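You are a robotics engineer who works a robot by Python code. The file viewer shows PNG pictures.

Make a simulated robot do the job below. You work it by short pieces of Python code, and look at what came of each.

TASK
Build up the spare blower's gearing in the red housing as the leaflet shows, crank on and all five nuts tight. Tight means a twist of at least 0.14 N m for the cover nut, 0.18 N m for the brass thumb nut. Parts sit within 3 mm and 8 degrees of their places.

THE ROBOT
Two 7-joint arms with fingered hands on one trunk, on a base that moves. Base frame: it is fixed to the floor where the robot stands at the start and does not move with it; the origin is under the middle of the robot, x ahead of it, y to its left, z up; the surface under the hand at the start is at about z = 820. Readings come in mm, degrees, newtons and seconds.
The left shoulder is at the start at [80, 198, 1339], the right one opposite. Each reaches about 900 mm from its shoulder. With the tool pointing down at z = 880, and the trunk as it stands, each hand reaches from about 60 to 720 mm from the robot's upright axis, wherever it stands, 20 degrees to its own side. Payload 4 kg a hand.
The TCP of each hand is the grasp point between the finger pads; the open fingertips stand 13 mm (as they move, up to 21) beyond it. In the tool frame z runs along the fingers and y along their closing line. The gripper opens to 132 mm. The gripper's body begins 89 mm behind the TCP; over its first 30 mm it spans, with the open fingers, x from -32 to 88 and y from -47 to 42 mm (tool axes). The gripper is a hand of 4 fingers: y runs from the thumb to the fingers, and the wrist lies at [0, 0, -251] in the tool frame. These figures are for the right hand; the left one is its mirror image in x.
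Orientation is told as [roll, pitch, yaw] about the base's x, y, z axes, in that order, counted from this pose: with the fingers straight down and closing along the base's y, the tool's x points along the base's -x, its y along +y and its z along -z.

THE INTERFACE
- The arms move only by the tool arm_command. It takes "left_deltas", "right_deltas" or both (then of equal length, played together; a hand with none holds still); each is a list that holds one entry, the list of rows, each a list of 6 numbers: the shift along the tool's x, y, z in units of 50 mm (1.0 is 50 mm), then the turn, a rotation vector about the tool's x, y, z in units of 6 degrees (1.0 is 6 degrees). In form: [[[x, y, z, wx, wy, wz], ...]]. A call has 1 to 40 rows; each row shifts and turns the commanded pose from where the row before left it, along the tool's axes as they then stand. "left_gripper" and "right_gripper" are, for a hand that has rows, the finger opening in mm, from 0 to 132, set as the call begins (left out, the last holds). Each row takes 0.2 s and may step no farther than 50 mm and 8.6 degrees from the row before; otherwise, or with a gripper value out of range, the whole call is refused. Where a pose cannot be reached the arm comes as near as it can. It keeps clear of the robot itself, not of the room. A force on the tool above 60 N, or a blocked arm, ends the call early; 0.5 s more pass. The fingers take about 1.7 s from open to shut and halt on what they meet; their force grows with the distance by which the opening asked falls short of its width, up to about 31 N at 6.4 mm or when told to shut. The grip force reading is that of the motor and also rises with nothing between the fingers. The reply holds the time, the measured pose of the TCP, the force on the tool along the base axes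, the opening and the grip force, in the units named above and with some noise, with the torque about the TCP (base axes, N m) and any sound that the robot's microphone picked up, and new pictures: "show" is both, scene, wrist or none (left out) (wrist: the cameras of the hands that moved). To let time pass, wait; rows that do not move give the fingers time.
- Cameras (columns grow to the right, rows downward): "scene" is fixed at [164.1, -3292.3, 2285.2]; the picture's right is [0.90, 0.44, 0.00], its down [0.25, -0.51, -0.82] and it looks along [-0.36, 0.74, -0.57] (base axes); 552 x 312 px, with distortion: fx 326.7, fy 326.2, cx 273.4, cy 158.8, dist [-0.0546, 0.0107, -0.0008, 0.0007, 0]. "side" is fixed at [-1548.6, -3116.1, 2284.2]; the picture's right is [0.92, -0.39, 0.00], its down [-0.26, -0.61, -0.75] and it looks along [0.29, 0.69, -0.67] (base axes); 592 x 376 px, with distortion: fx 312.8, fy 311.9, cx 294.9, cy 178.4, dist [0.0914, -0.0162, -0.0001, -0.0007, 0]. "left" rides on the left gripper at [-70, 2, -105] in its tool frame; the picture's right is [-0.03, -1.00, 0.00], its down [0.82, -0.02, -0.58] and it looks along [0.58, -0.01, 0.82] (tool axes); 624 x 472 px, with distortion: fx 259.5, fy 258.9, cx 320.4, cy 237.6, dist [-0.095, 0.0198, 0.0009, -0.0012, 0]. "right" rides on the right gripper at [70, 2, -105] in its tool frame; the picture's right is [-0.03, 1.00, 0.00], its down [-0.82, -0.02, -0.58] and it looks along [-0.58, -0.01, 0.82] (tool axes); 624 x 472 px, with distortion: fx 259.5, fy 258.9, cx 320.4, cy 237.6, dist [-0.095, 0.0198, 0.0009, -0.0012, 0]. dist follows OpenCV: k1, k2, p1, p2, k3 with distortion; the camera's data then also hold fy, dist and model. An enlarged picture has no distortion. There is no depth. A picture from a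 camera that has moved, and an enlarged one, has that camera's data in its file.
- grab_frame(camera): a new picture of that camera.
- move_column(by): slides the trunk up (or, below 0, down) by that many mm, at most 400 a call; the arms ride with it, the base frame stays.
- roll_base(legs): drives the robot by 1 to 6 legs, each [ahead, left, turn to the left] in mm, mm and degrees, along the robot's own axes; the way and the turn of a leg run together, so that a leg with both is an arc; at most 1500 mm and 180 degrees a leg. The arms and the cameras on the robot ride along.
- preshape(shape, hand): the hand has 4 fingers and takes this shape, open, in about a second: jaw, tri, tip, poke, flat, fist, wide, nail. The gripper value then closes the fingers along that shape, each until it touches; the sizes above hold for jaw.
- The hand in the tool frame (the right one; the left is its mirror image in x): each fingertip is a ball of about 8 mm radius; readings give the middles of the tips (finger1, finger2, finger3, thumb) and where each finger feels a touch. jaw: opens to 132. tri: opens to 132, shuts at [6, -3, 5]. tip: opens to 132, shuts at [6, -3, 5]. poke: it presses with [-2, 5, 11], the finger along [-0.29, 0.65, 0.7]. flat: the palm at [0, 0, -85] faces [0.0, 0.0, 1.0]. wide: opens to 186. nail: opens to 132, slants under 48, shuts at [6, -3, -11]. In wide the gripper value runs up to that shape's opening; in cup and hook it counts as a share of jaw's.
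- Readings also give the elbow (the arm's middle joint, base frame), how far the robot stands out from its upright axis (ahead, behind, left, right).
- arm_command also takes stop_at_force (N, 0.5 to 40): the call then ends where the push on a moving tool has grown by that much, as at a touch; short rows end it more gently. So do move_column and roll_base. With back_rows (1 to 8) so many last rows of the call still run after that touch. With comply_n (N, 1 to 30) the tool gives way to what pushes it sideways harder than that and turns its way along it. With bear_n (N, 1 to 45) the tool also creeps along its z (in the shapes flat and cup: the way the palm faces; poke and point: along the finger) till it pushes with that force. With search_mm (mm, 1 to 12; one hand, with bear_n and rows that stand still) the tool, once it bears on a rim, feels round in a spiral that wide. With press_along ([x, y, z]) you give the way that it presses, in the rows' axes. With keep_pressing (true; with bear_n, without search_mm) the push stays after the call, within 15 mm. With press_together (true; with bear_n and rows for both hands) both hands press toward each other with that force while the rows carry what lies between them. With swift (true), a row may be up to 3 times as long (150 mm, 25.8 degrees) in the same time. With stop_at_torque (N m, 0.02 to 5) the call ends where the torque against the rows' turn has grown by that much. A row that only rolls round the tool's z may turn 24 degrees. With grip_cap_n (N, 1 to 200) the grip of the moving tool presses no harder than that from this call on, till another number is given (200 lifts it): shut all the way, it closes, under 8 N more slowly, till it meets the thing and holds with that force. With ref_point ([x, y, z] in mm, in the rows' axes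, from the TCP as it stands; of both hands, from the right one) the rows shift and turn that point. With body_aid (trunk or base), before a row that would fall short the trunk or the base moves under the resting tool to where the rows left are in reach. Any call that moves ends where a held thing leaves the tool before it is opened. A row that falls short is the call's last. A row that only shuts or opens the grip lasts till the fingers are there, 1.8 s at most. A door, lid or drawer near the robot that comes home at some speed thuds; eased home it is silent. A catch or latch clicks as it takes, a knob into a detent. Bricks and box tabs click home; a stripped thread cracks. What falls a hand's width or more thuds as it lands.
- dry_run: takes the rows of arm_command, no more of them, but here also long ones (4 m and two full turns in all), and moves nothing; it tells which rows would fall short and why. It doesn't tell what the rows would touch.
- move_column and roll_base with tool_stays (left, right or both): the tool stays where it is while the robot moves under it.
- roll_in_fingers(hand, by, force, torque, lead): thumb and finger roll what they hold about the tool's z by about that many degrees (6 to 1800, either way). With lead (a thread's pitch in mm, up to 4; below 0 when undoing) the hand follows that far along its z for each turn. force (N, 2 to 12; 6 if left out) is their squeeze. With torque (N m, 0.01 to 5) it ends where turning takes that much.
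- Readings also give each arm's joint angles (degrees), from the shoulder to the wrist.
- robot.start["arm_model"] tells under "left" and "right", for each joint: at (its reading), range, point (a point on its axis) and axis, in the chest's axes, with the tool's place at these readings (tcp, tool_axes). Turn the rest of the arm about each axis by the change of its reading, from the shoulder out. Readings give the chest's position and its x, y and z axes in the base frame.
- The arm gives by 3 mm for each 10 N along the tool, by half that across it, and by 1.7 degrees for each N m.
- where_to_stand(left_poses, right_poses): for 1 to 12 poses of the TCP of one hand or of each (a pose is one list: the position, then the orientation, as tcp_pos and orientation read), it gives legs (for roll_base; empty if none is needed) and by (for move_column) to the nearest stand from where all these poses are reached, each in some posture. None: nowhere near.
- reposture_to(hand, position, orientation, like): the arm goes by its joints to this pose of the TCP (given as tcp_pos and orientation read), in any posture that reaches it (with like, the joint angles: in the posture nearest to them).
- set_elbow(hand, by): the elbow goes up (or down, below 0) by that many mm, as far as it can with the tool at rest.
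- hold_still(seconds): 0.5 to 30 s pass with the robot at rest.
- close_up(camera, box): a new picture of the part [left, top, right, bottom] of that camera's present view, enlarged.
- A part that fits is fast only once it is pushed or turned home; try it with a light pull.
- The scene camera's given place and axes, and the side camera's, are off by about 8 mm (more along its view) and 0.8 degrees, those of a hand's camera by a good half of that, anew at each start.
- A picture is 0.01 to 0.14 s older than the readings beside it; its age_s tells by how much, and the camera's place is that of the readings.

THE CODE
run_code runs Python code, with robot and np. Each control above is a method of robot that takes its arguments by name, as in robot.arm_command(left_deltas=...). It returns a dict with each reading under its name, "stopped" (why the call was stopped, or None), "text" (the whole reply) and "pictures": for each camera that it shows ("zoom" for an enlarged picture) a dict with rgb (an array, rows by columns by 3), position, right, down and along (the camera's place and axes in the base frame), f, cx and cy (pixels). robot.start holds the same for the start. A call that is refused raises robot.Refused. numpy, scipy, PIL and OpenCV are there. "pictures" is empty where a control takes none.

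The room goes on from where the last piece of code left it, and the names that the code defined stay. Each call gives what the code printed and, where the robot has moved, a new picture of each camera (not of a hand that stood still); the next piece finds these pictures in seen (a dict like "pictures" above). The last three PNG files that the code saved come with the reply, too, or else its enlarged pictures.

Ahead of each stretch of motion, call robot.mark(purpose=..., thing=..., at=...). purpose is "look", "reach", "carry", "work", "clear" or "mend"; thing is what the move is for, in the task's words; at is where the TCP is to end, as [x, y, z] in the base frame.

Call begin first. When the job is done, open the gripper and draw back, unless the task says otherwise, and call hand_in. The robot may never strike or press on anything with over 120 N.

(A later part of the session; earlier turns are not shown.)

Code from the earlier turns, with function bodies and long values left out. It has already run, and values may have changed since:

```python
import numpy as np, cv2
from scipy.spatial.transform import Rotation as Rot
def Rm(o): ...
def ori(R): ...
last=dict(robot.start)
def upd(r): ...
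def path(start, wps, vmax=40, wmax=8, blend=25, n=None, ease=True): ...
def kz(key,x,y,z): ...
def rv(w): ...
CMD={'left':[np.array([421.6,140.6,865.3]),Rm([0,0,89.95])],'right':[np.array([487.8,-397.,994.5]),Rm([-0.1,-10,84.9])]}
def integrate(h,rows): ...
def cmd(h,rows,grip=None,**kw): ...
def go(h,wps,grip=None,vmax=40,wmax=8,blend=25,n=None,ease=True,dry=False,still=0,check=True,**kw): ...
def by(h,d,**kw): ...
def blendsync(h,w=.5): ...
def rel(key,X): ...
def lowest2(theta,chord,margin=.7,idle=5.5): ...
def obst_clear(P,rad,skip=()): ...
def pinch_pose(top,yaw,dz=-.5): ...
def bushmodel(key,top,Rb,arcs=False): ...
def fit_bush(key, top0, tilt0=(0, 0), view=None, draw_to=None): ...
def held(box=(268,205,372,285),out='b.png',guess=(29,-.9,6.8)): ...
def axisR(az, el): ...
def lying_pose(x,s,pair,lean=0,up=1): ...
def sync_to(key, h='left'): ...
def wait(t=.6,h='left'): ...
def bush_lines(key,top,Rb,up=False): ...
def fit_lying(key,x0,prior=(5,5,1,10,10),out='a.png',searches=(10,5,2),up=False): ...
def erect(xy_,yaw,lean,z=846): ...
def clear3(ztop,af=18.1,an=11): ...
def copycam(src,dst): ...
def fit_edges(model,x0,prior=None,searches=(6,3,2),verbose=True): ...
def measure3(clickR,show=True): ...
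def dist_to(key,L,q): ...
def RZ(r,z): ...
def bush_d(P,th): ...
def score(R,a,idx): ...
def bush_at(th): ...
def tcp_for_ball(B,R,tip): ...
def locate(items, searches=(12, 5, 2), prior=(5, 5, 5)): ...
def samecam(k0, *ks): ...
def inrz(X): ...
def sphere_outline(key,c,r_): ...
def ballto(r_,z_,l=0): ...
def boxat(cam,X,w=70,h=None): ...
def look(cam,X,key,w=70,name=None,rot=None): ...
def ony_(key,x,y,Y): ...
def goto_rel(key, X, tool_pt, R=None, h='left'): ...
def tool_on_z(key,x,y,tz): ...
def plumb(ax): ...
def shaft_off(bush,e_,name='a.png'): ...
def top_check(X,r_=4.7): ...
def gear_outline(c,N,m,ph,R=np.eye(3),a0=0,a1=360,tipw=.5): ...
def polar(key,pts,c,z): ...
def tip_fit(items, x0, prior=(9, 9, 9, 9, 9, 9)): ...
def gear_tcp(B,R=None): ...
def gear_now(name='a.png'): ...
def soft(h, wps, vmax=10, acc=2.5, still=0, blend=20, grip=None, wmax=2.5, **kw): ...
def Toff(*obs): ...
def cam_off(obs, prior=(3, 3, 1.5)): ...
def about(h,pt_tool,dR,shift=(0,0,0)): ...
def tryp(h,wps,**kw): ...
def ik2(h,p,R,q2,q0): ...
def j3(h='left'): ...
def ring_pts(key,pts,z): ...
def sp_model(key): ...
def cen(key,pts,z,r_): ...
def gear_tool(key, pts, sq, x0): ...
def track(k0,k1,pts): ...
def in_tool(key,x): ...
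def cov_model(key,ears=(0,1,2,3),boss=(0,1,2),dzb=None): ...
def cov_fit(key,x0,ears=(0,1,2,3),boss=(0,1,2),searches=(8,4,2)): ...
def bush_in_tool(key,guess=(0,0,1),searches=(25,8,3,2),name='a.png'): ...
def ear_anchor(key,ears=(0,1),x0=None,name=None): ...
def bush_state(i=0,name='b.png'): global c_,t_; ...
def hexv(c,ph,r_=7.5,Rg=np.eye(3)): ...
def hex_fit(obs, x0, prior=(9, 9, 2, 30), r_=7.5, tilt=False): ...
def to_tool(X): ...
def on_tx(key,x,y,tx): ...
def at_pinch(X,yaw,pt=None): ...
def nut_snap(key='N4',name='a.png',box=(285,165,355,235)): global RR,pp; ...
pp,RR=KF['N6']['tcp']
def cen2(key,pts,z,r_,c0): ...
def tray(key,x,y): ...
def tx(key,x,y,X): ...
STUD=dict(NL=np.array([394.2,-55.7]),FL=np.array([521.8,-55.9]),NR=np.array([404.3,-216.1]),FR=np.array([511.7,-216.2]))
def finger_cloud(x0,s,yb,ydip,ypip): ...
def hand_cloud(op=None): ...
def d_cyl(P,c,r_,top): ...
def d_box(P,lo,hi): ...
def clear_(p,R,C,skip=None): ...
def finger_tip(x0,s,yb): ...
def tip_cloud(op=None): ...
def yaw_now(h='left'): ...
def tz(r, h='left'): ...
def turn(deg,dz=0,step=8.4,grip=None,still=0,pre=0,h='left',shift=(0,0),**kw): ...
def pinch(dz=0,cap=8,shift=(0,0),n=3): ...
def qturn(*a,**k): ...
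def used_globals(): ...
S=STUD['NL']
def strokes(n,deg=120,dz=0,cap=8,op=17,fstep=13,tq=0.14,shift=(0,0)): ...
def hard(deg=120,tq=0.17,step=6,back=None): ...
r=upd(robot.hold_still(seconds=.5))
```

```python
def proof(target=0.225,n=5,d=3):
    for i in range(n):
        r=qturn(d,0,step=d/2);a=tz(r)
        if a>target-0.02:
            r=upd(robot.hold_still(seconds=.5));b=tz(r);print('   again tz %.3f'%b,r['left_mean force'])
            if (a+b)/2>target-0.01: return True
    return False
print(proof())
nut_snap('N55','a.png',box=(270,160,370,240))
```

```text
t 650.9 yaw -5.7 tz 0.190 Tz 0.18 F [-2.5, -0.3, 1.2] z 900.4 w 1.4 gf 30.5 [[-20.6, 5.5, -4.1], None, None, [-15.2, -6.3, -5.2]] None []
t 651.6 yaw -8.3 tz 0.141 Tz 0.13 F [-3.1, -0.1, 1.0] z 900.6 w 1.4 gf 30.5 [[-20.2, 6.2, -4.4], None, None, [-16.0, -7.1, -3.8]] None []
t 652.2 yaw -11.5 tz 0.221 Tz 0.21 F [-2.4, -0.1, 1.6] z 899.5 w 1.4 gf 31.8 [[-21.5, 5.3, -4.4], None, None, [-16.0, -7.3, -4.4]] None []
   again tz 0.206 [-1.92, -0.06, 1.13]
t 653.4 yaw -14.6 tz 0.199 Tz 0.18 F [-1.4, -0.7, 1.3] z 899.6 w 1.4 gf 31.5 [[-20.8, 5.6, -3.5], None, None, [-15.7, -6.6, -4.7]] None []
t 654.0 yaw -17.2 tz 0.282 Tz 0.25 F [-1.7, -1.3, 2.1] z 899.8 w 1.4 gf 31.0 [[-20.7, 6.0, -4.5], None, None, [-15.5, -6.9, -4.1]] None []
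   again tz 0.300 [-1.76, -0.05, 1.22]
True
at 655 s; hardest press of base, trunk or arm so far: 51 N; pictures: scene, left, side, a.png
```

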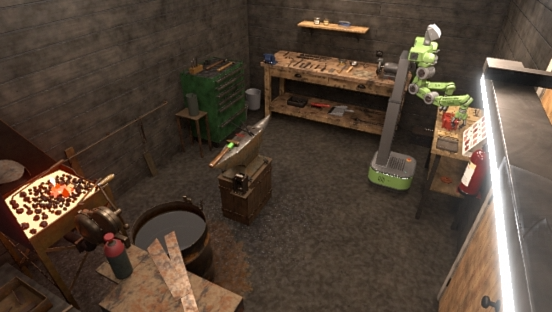

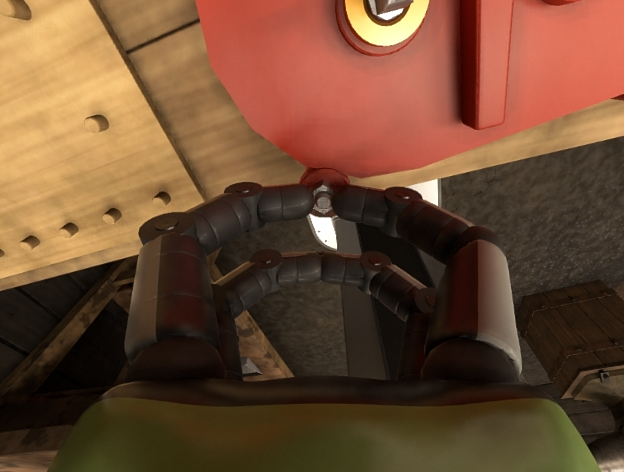

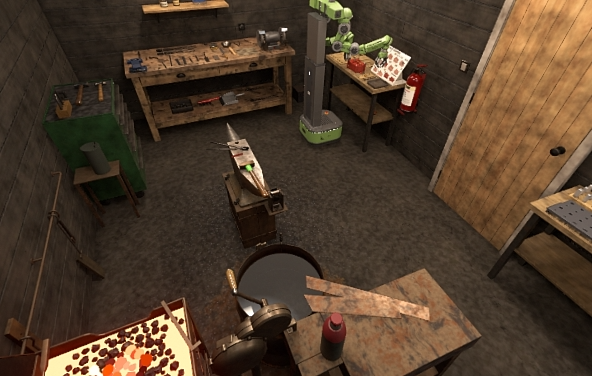

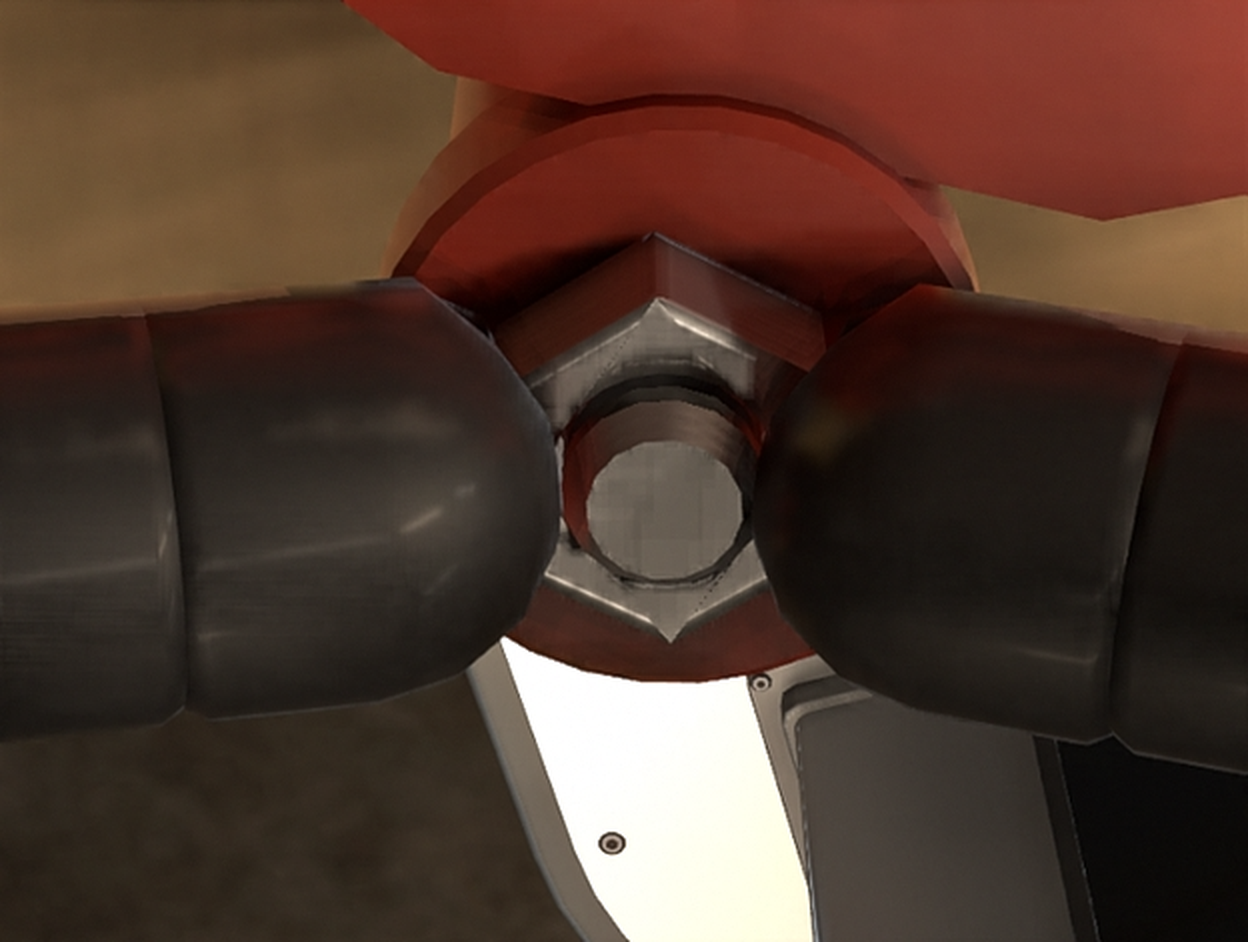

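```python
x=hex_fit([('N42',[(601,224),(723,327),(681,507),(526,590),(407,497),(438,317)],0),('N42',[(561,210),(405,298),(374,474)],-6.5)],[379,-330,834.5,0],prior=(9,9,.5,40),r_=7.42);xn1=x.copy()
x=hex_fit([('N43',[(268,613),(385,633),(448,738),(399,822),(285,805),(220,702)],0),('N43',[(301,586),(415,602),(474,709)],-6.5)],[483,-357,834.5,22],prior=(9,9,.5,40),r_=7.42);xn4=x.copy()
N1=np.array([379.3,-330.5])
robot.mark(purpose='reach',thing='cover nut (third, flat on the board)',at=[370.3,-346.1,827])
p0=CMD['left'][0].copy()
wp=[(p0+[0,0,25],None),(p0+[-2,-25,45],Rm([0,0,-10])),([368,-290,940],Rm([0,0,52])),at_pinch([*N1,905],60),at_pinch([*N1,855],60)]
P_=path(CMD['left'],wp,8,8,14);print(min(clear_(a,b,hand_cloud(19),'NL') for a,b in P_[4:]));print(tryp('left',wp,vmax=30,blend=14))
cmd('left',[[0.]*6],grip=19,grip_cap_n=5)
go('left',wp,vmax=30,blend=14,still=2)
nut_snap('N56','a.png',box=(260,110,380,210))
```

```text
hex [ 376.85 -330.31  834.3    -0.3 ] rms 0.8
   hex [ 480.72 -356.25  834.25   22.39] rms 1.0
32.931971061856444
(16, 'every row is in reach')
t 655.9 stop: None | left [378.3, -49.3, 900.0] [0.0, 0.1, -17.6] F [0.1, -0.8, 0.0] T [0.01, -0.03, -0.03] w 18.2 gf 0.1
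   > left_mean force: [-0.58, 0.26, 0.65]
   > right_mean force: [-0.06, -0.34, 0.16]
   > hardest press of base, trunk or arm so far: 51 N
   > stops so far: 4
   cmd [376.55 -50.1  896.4 ] [  0.    0.  -17.7] cam [378.04 -49.46 897.82] tips [[-17.8, 18.4, -10.8], [18.4, 17.0, -11.6], [17.7, -16.9, -11.4], [-19.0, -17.8, -11.1]]
t 659.8 stop: None | left [370.0, -344.6, 857.0] [0.0, -0.1, 59.8] F [0.6, -0.7, 0.0] T [0.02, 0.02, -0.01] w 18.6 gf 0.1
   > left_mean force: [0.51, 0.13, -0.02]
   > right_mean force: [0.14, 0.16, 0.06]
   > hardest press of base, trunk or arm so far: 51 N
   > stops so far: 4
   cmd [ 370.04 -345.94  855.  ] [ 0.  0. 60.] cam [ 371.12 -344.2   856.76] tips [[-17.8, 18.4, -10.8], [18.4, 17.0, -11.6], [17.7, -16.9, -11.4], [-19.0, -17.0, -10.3]]
at 660 s; hardest press of base, trunk or arm so far: 51 N; pictures: scene, left, side, a.png
```

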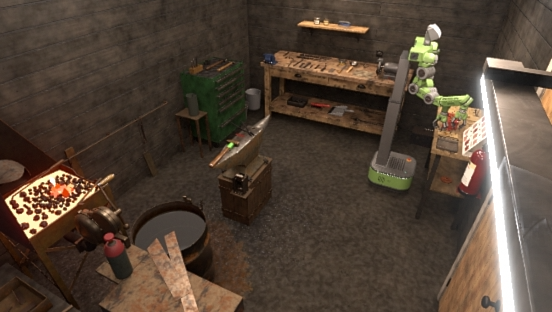

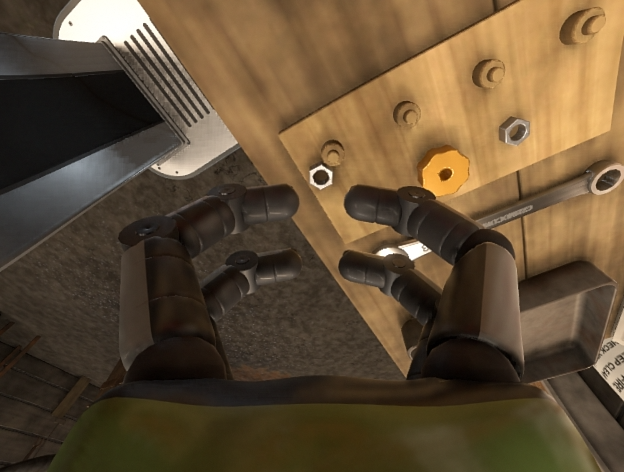

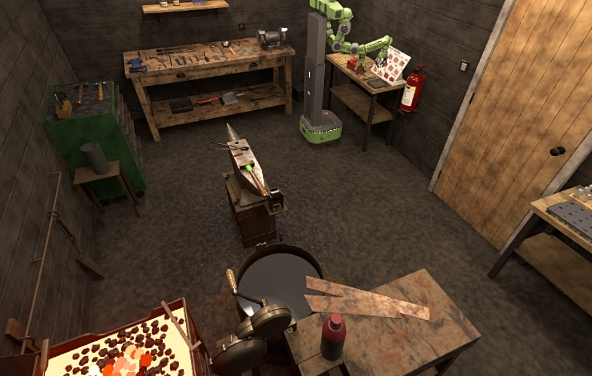

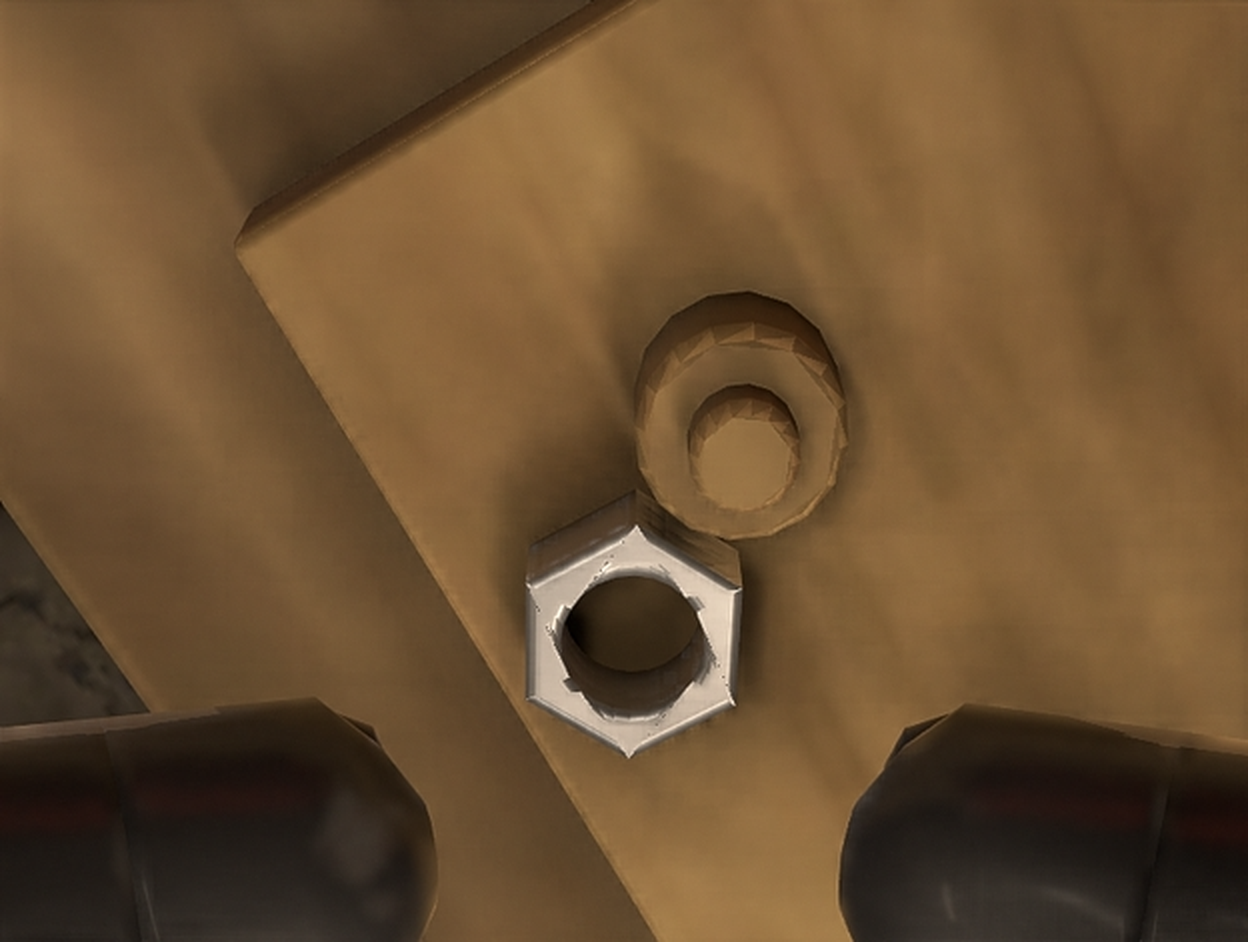

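```python
x=hex_fit([('N56',[(637,525),(742,588),(736,707),(629,758),(527,699),(527,585)],0),('N56',[(635,489),(738,548),(529,548)],-6.5)],[379,-330,834.4,0],prior=(9,9,.7,40),r_=7.42);print(to_tool(x[:3]));xn1=x.copy()
pg=[to_tool(kz('N56',*q,836)) for q in [(636,432),(848,432),(742,540)]];print('peg',pg)
print('pin',to_tool(kz('N56',745,465,840)))
print('edge',[to_tool(kz('N56',*q,828)) for q in [(234,246),(655,940)]])
```

```text
hex [ 378.92 -330.02  834.04   -0.11] rms 1.2
[-16.05   0.36  22.79]
peg [array([-29.59,   0.5 ,  20.91]), array([-29.81, -11.45,  20.93]), array([-23.46,  -5.78,  20.89])]
pin [-29.19  -5.48  16.91]
edge [array([-37.13,  23.53,  28.91]), array([ 7.69, -1.75, 28.72])]
at 660 s; hardest press of base, trunk or arm so far: 51 N; pictures: none, as the robot has not moved
```

```python
tgt=goto_rel('N56',[x[0],x[1],x[2]-8.5],[-18.5,0,0]);print(tgt-CMD['left'][0])
go('left',[(tgt+[0,0,16],None),(tgt+[0,0,9],None)],vmax=6,blend=4,still=2,grip=16)
nut_snap('N57','a.png',box=(270,150,370,230))
```

```text
[ -1.46  -1.85 -31.21]
t 661.4 stop: None | left [370.1, -348.4, 835.5] [-0.1, 0.0, 59.7] F [0.7, 0.0, 0.0] T [0.01, 0.03, 0.0] w 16.8 gf 0.0
   > left_mean force: [0.0, -0.06, -0.32]
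   > right_mean force: [-0.25, 0.1, 0.1]
   > hardest press of base, trunk or arm so far: 51 N
   > stops so far: 4
   cmd [ 368.58 -347.79  832.79] [ 0.  0. 60.] cam [ 368.84 -345.95  835.34] tips [[-18.6, 16.1, -10.7], [18.4, 15.9, -11.0], [18.3, -16.5, -10.9], [-19.4, -15.9, -11.1]]
at 661 s; hardest press of base, trunk or arm so far: 51 N; pictures: scene, left, side, a.png
```

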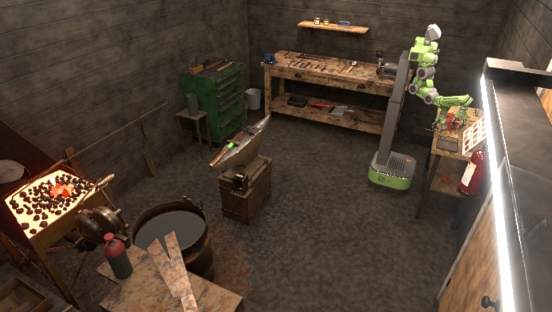

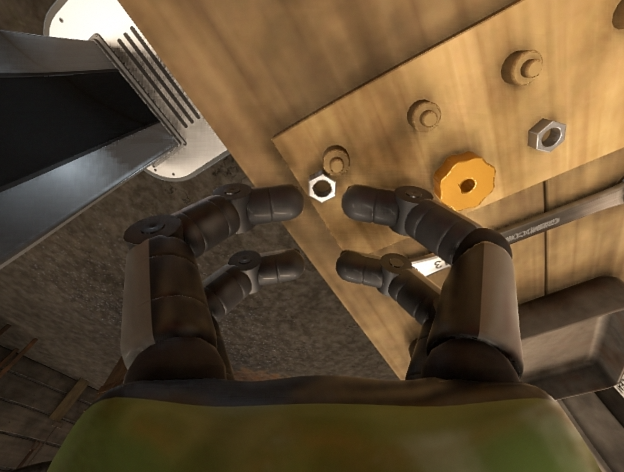

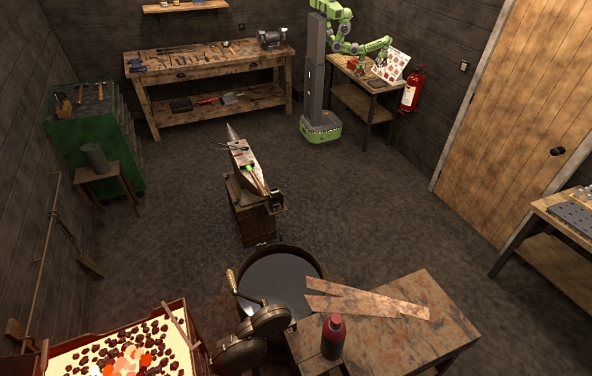

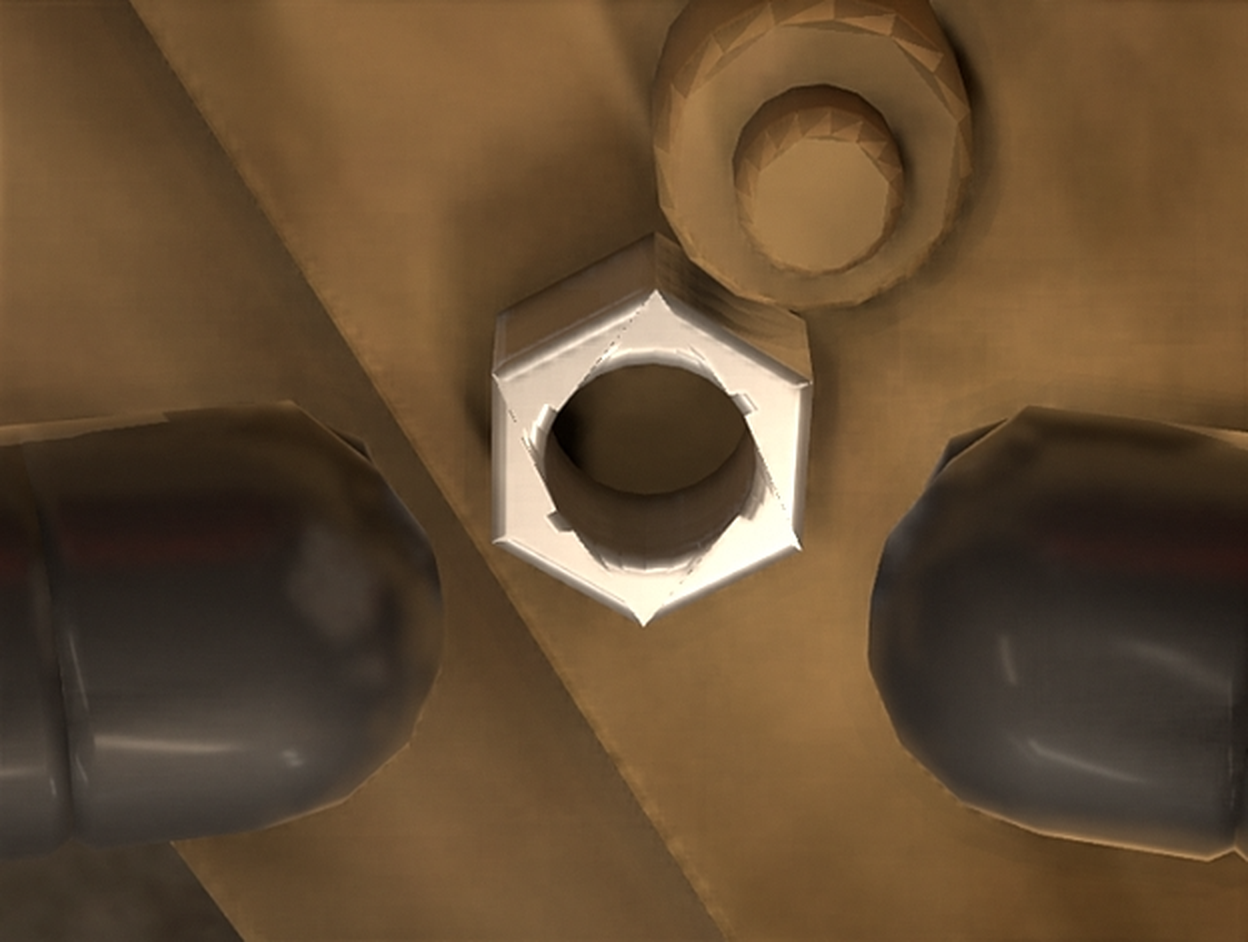

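```python
x=hex_fit([('N57',[(657,291),(812,383),(803,550),(644,627),(492,542),(493,374)],0),('N57',[(656,232),(805,315),(498,314)],-6.5)],[379,-330,834.1,0],prior=(9,9,.7,40),r_=7.42);q_=to_tool(x[:3]);print(q_)
d_=RR@np.array([(q_[0]+18.5)*.7,(q_[1]+0.2)*.7,0]);d_[2]=-(q_[2]+8.5+1.5)
r=by('left',d_,vmax=2,ease=False,stop_at_force=2)
print(r.get('left_touch'))
nut_snap('N58','a.png',box=(270,160,370,240))
```

```text
hex [ 378.6  -329.15  834.08   -0.48] rms 1.5
[-19.42  -0.04   1.37]
t 663.1 stop: None | left [367.7, -348.0, 825.4] [-0.2, -0.1, 59.9] F [0.6, 0.6, 1.9] T [0.01, 0.0, -0.02] w 16.9 gf 0.0
   > left_touch: [-, -, -, [-16.9, -13.7, -3.3]]
   > hardest press of base, trunk or arm so far: 51 N
   > stops so far: 4
   cmd [ 368.81 -347.17  821.42] [ 0.  0. 60.] cam [ 368.45 -345.93  824.08] tips [[-18.6, 16.1, -10.7], [18.4, 15.9, -11.0], [18.3, -16.5, -10.9], [-19.4, -15.9, -11.1]]
[None, None, None, [-16.9, -13.7, -3.3]]
at 663 s; hardest press of base, trunk or arm so far: 51 N; pictures: scene, left, side, a.png
```

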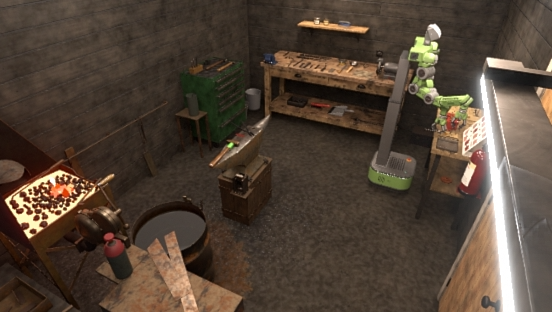

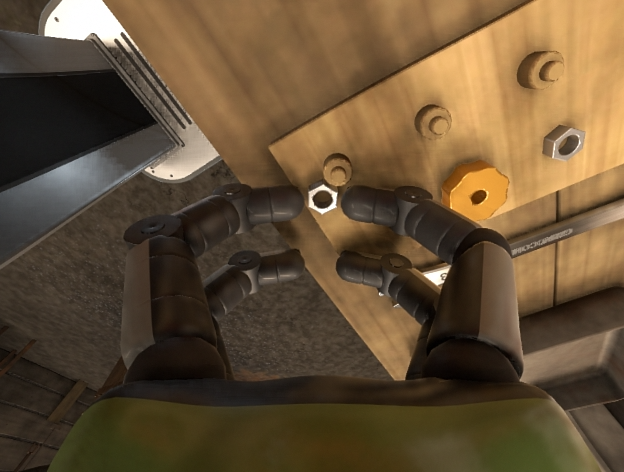

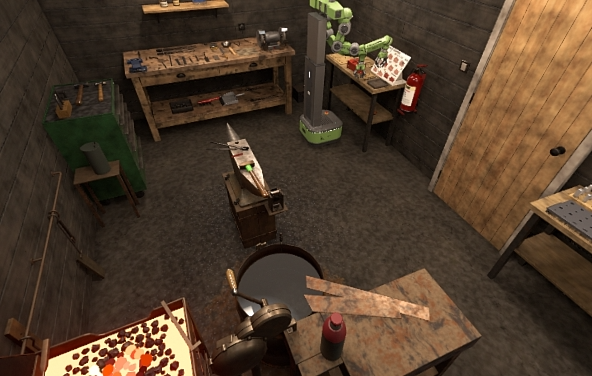

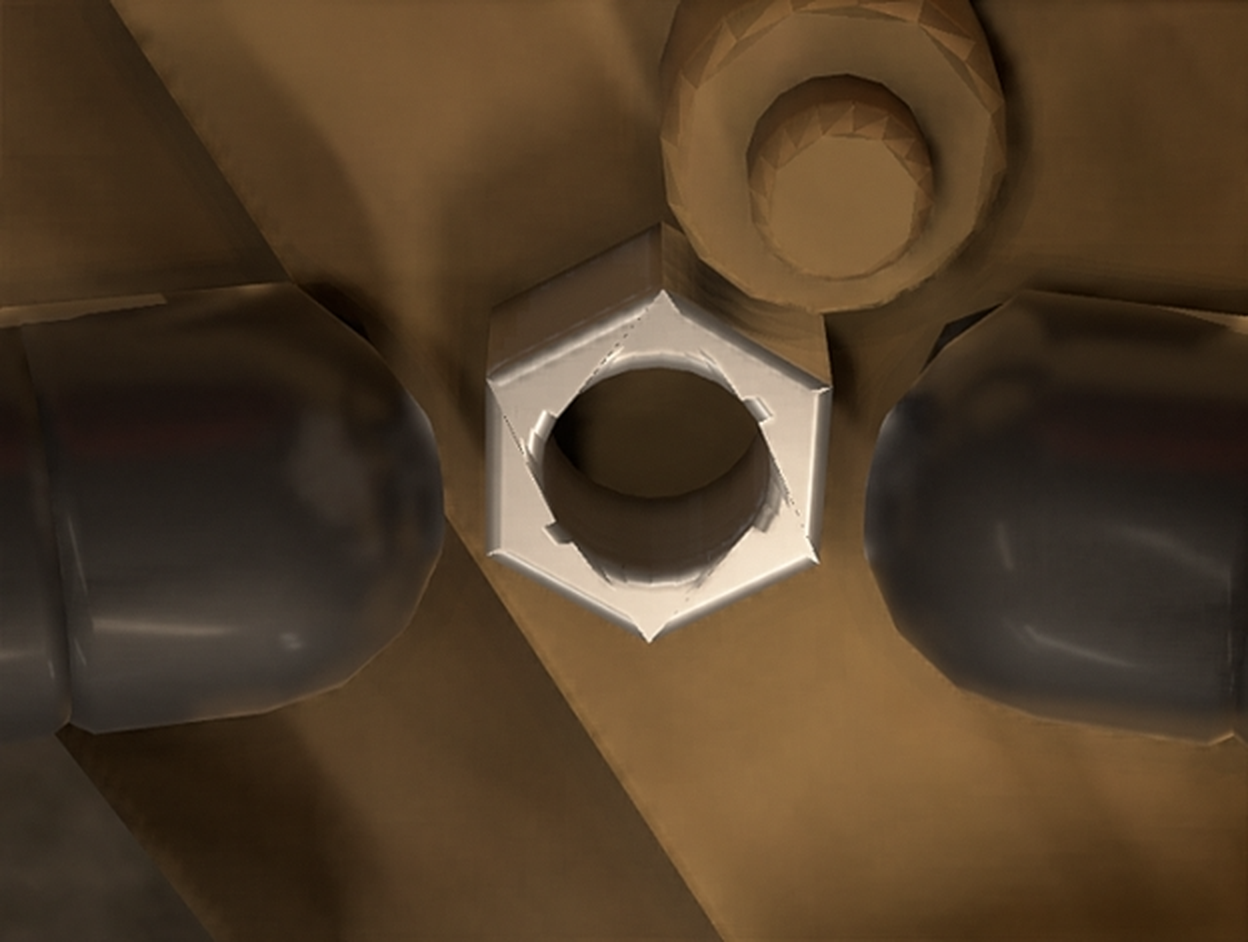

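```python
cmd('left',[[-1.0/50,0,0,0,0,0]],grip=16)
cmd('left',[[0.]*6]*2,grip=0,grip_cap_n=6);print(last.get('left_touch'))
nut_snap('N59','c.png',box=(270,160,370,240))
t_=last.get('left_touch')
if t_ and t_[0] and t_[3] and last['left_width']>2:
    robot.mark(purpose='carry',thing='cover nut (third) to the near right stud',at=[395.3,-231.7,904])
    by('left',[0,0,20],vmax=5);print(last.get('left_touch'))
nut_snap('N60','a.png',box=(270,160,370,240))
```

```text
t 663.8 stop: None | left [369.6, -345.5, 824.9] [-0.1, -0.1, 59.9] F [-0.8, 1.2, 0.4] T [0.0, 0.0, 0.0] w 16.0 gf 0.1
   > hardest press of base, trunk or arm so far: 51 N
   > stops so far: 4
   cmd [ 369.31 -346.31  821.42] [ 0.  0. 60.] cam [ 369.62 -345.82  824.45] tips [[-18.6, 16.1, -10.7], [18.4, 15.9, -11.0], [18.3, -16.5, -10.9], [-18.1, -16.0, -11.3]]
t 664.9 stop: None | left [369.7, -345.7, 825.2] [-0.2, -0.1, 59.9] F [0.6, 0.5, 1.0] T [-0.03, 0.01, 0.02] w 5.2 gf 5.9
   > left_mean force: [0.06, 0.06, 0.44]
   > left_touch: [[-18.2, 6.3, -10.4], -, -, [-17.6, -7.2, -9.7]]
   > right_mean force: [-0.2, -0.06, -0.03]
   > hardest press of base, trunk or arm so far: 51 N
   > stops so far: 4
   cmd [ 369.31 -346.31  821.42] [ 0.  0. 60.] cam [ 369.74 -345.95  824.66] tips [[-17.6, 12.5, -10.8], [18.6, 5.6, -11.2], [18.4, -6.8, -11.3], [-18.3, -13.4, -11.1]]
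[[-18.2, 6.3, -10.4], None, None, [-17.6, -7.2, -9.7]]
t 666.5 stop: None | left [368.5, -346.9, 845.4] [-0.1, -0.1, 59.9] F [-0.5, -0.5, 0.9] T [0.01, 0.0, 0.01] w 4.0 gf 6.0
   > left_touch: [[-16.3, 5.4, -5.7], -, -, [-18.0, -6.6, -4.2]]
   > hardest press of base, trunk or arm so far: 51 N
   > stops so far: 4
   cmd [ 369.31 -346.31  841.42] [ 0.  0. 60.] cam [ 370.46 -345.22  844.71] tips [[-18.5, 11.6, -10.8], [17.8, 4.7, -12.2], [18.1, -5.9, -12.0], [-17.8, -11.6, -11.4]]
[[-16.3, 5.4, -5.7], None, None, [-18.0, -6.6, -4.2]]
at 667 s; hardest press of base, trunk or arm so far: 51 N; pictures: scene, left, side, c.png, a.png
```

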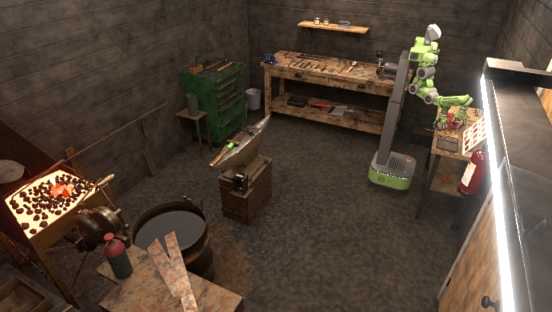

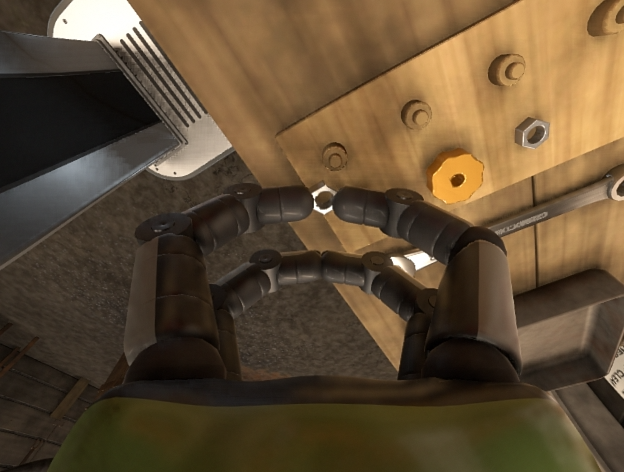

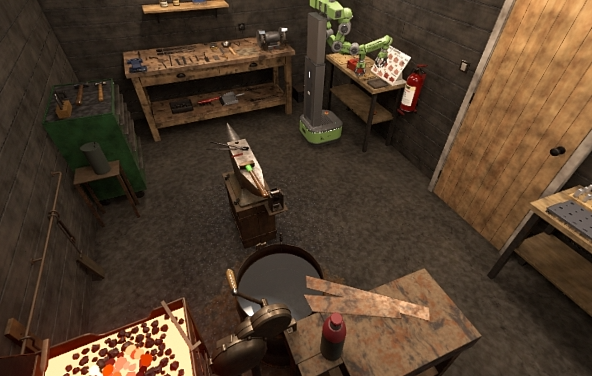

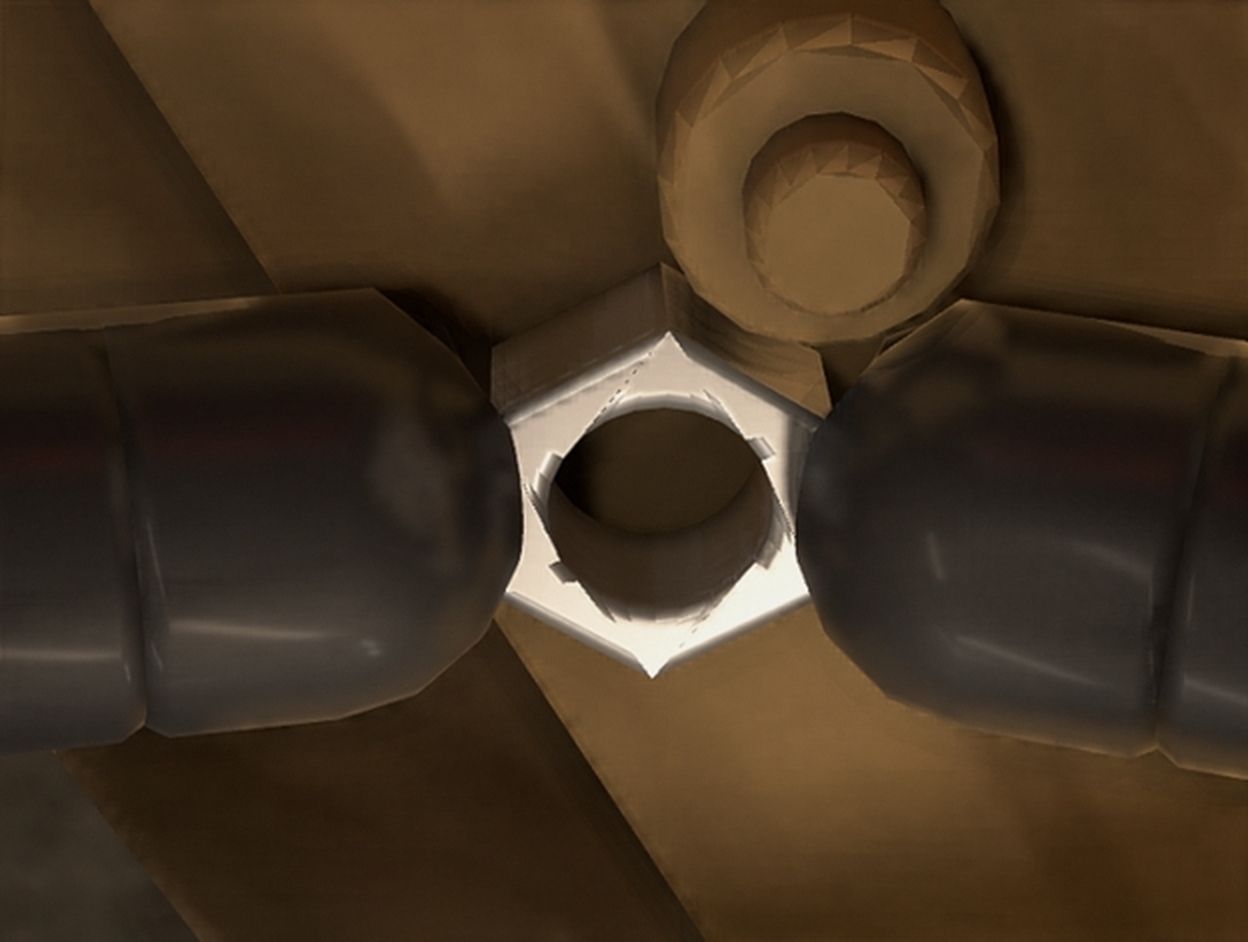

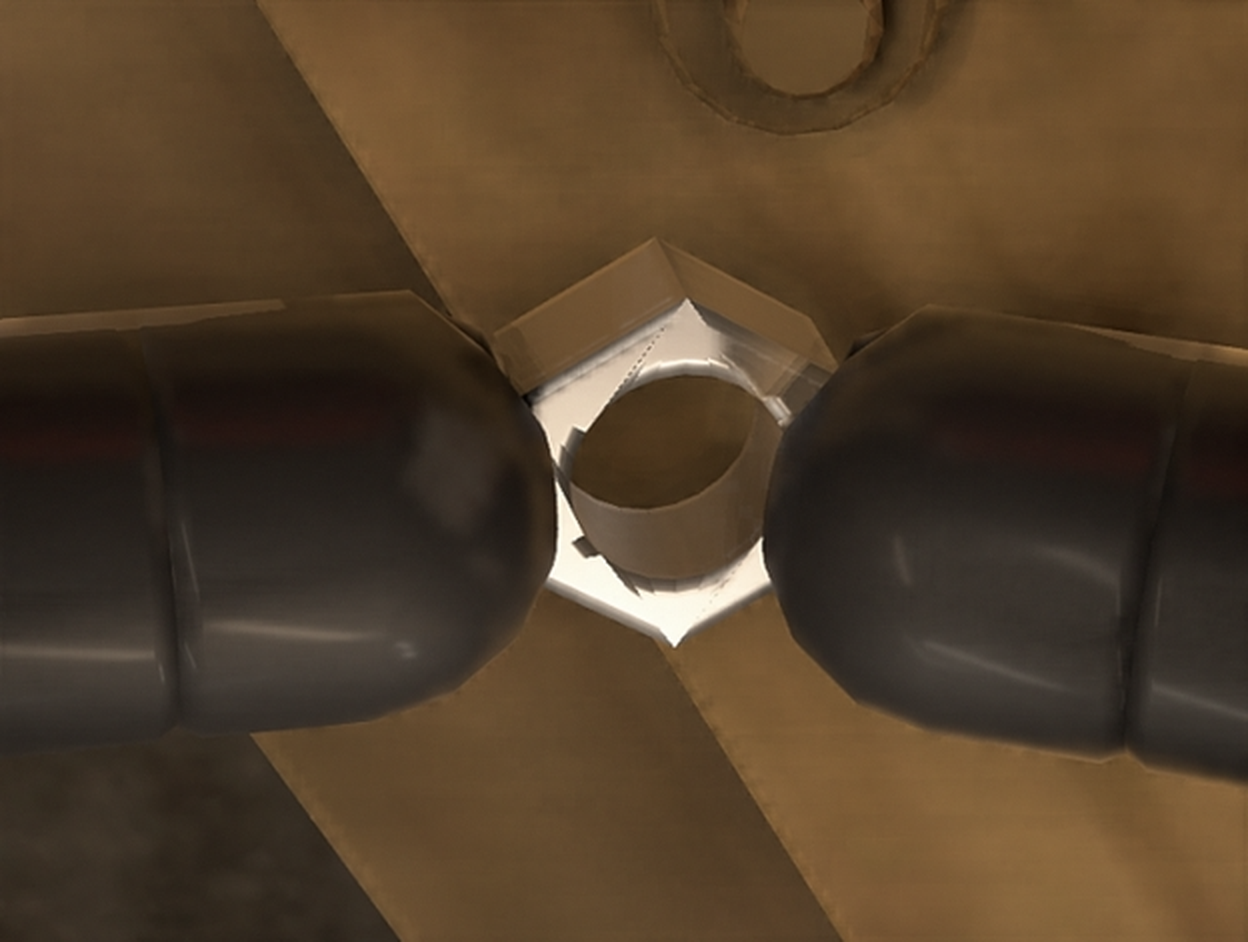

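```python
r=upd(robot.hold_still(seconds=1.0));print(r.get('left_touch'),r['left_width'],r['left_fingertips'])
nut_snap('N61','a.png',box=(270,160,370,240))
x=hex_fit([('N60',[(688,299),(675,646)],0),('N60',[(656,237),(810,316),(494,334)],-6.5)],[379,-330,851,0,0,0],prior=(9,9,3,40,20,20),tilt=True,r_=7.42);print(to_tool(x[:3]),RR.T@rv([x[4],x[5],0])@[0,0,1])
```

```text
[[-16.7, 6.4, -5.0], None, None, [-18.2, -7.5, -4.2]] 4.0 [[-18.5, 11.6, -10.8], [17.8, 4.7, -12.2], [18.1, -5.9, -12.0], [-17.8, -11.6, -11.4]]
   hex [ 380.14 -330.78  850.9    -0.23    3.      9.51] rms 0.7
[-17.21  -0.78  -5.86] [-0.04 -0.17 -0.98]
at 668 s; hardest press of base, trunk or arm so far: 51 N; pictures: scene, side, a.png
```

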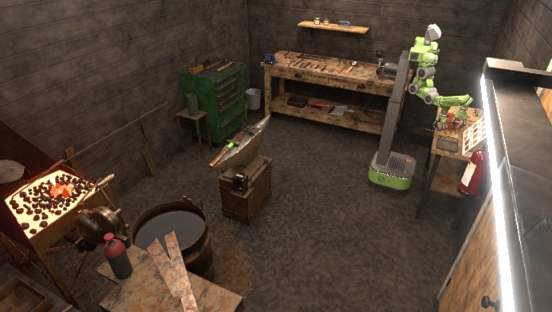

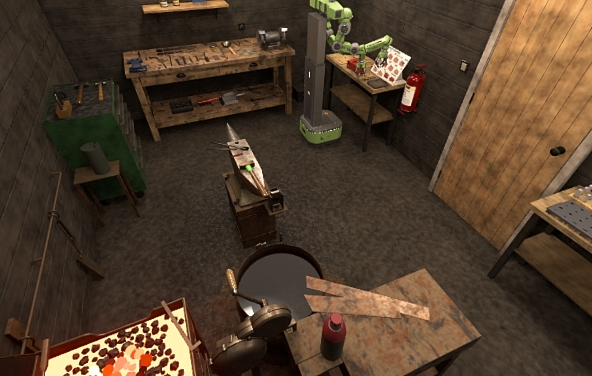

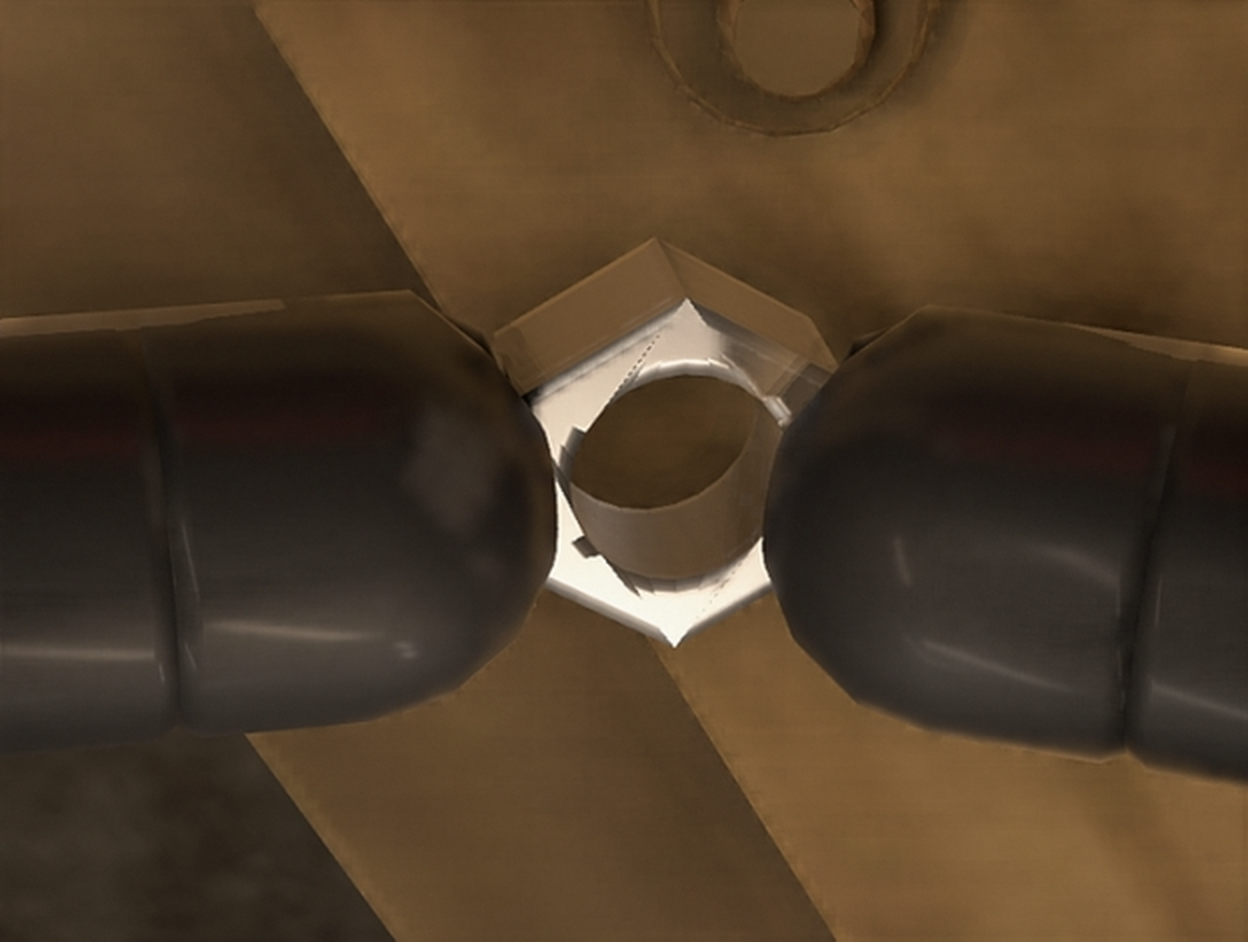

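```python
ax_t=RR.T@rv([x[4],x[5],0])@np.array([0,0,1.]);nt=to_tool(x[:3]);nb=nt-6.5*ax_t
def level(yaw,ax_t):
    Ry=Rm([0,0,yaw]);a=Ry@ax_t;w=np.cross(a,[0,0,1]);return Rot.from_rotvec(w/np.linalg.norm(w)*np.arcsin(np.linalg.norm(w))).as_matrix()@Ry
Rt_=level(62,ax_t);S=STUD['NR'];print(ori(Rt_),nb)
p0=CMD['left'][0].copy();off=np.array([0,0,-3.])
pe=np.r_[S,909.4+13]-Rt_@nb+off
wp=[(p0+[12,8,45],None),([394,-290,935],level(61,ax_t*[.5,.5,1]/np.linalg.norm(ax_t*[.5,.5,1]))),(pe+[0,-8,14],Rt_),(pe,Rt_)]
P_=path(CMD['left'],wp,8,8,14);print(min(clear_(a,b,hand_cloud(),'NR') for a,b in P_[4:]),clear_(pe-[0,0,13],Rt_,hand_cloud(),'NR'))
soft('left',wp,vmax=16,acc=4,blend=14,still=2);print(last.get('left_touch'))
nut_snap('N62','a.png',box=(270,135,370,235))
look('right',np.array([*S,915]),'R44',50,'b.png')
```

```text
[-9.91 -2.34 62.2 ] [-16.94   0.34   0.53]
24.328253407200357 14.552176324913564
t 671.0 stop: None | left [396.5, -231.4, 921.7] [-9.9, -2.5, 62.2] F [0.6, -0.2, -0.2] T [0.02, 0.0, 0.01] w 3.3 gf 6.2
   > left_mean force: [-0.08, 0.23, 0.06]
   > left_touch: [[-18.2, 5.1, -5.0], -, -, [-16.9, -8.4, -3.5]]
   > right_mean force: [0.06, -0.2, -0.3]
   > hardest press of base, trunk or arm so far: 51 N
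   > stops so far: 4
   cmd [ 396.61 -231.21  919.29] [-9.91 -2.34 62.2 ] cam [ 396.62 -230.62  922.58] tips [[-18.2, 10.8, -11.8], [17.4, 5.5, -11.3], [18.1, -5.9, -12.0], [-17.8, -11.6, -11.4]]
[[-18.2, 5.1, -5.0], None, None, [-16.9, -8.4, -3.5]]
at 671 s; hardest press of base, trunk or arm so far: 51 N; pictures: scene, left, side, a.png, b.png
```

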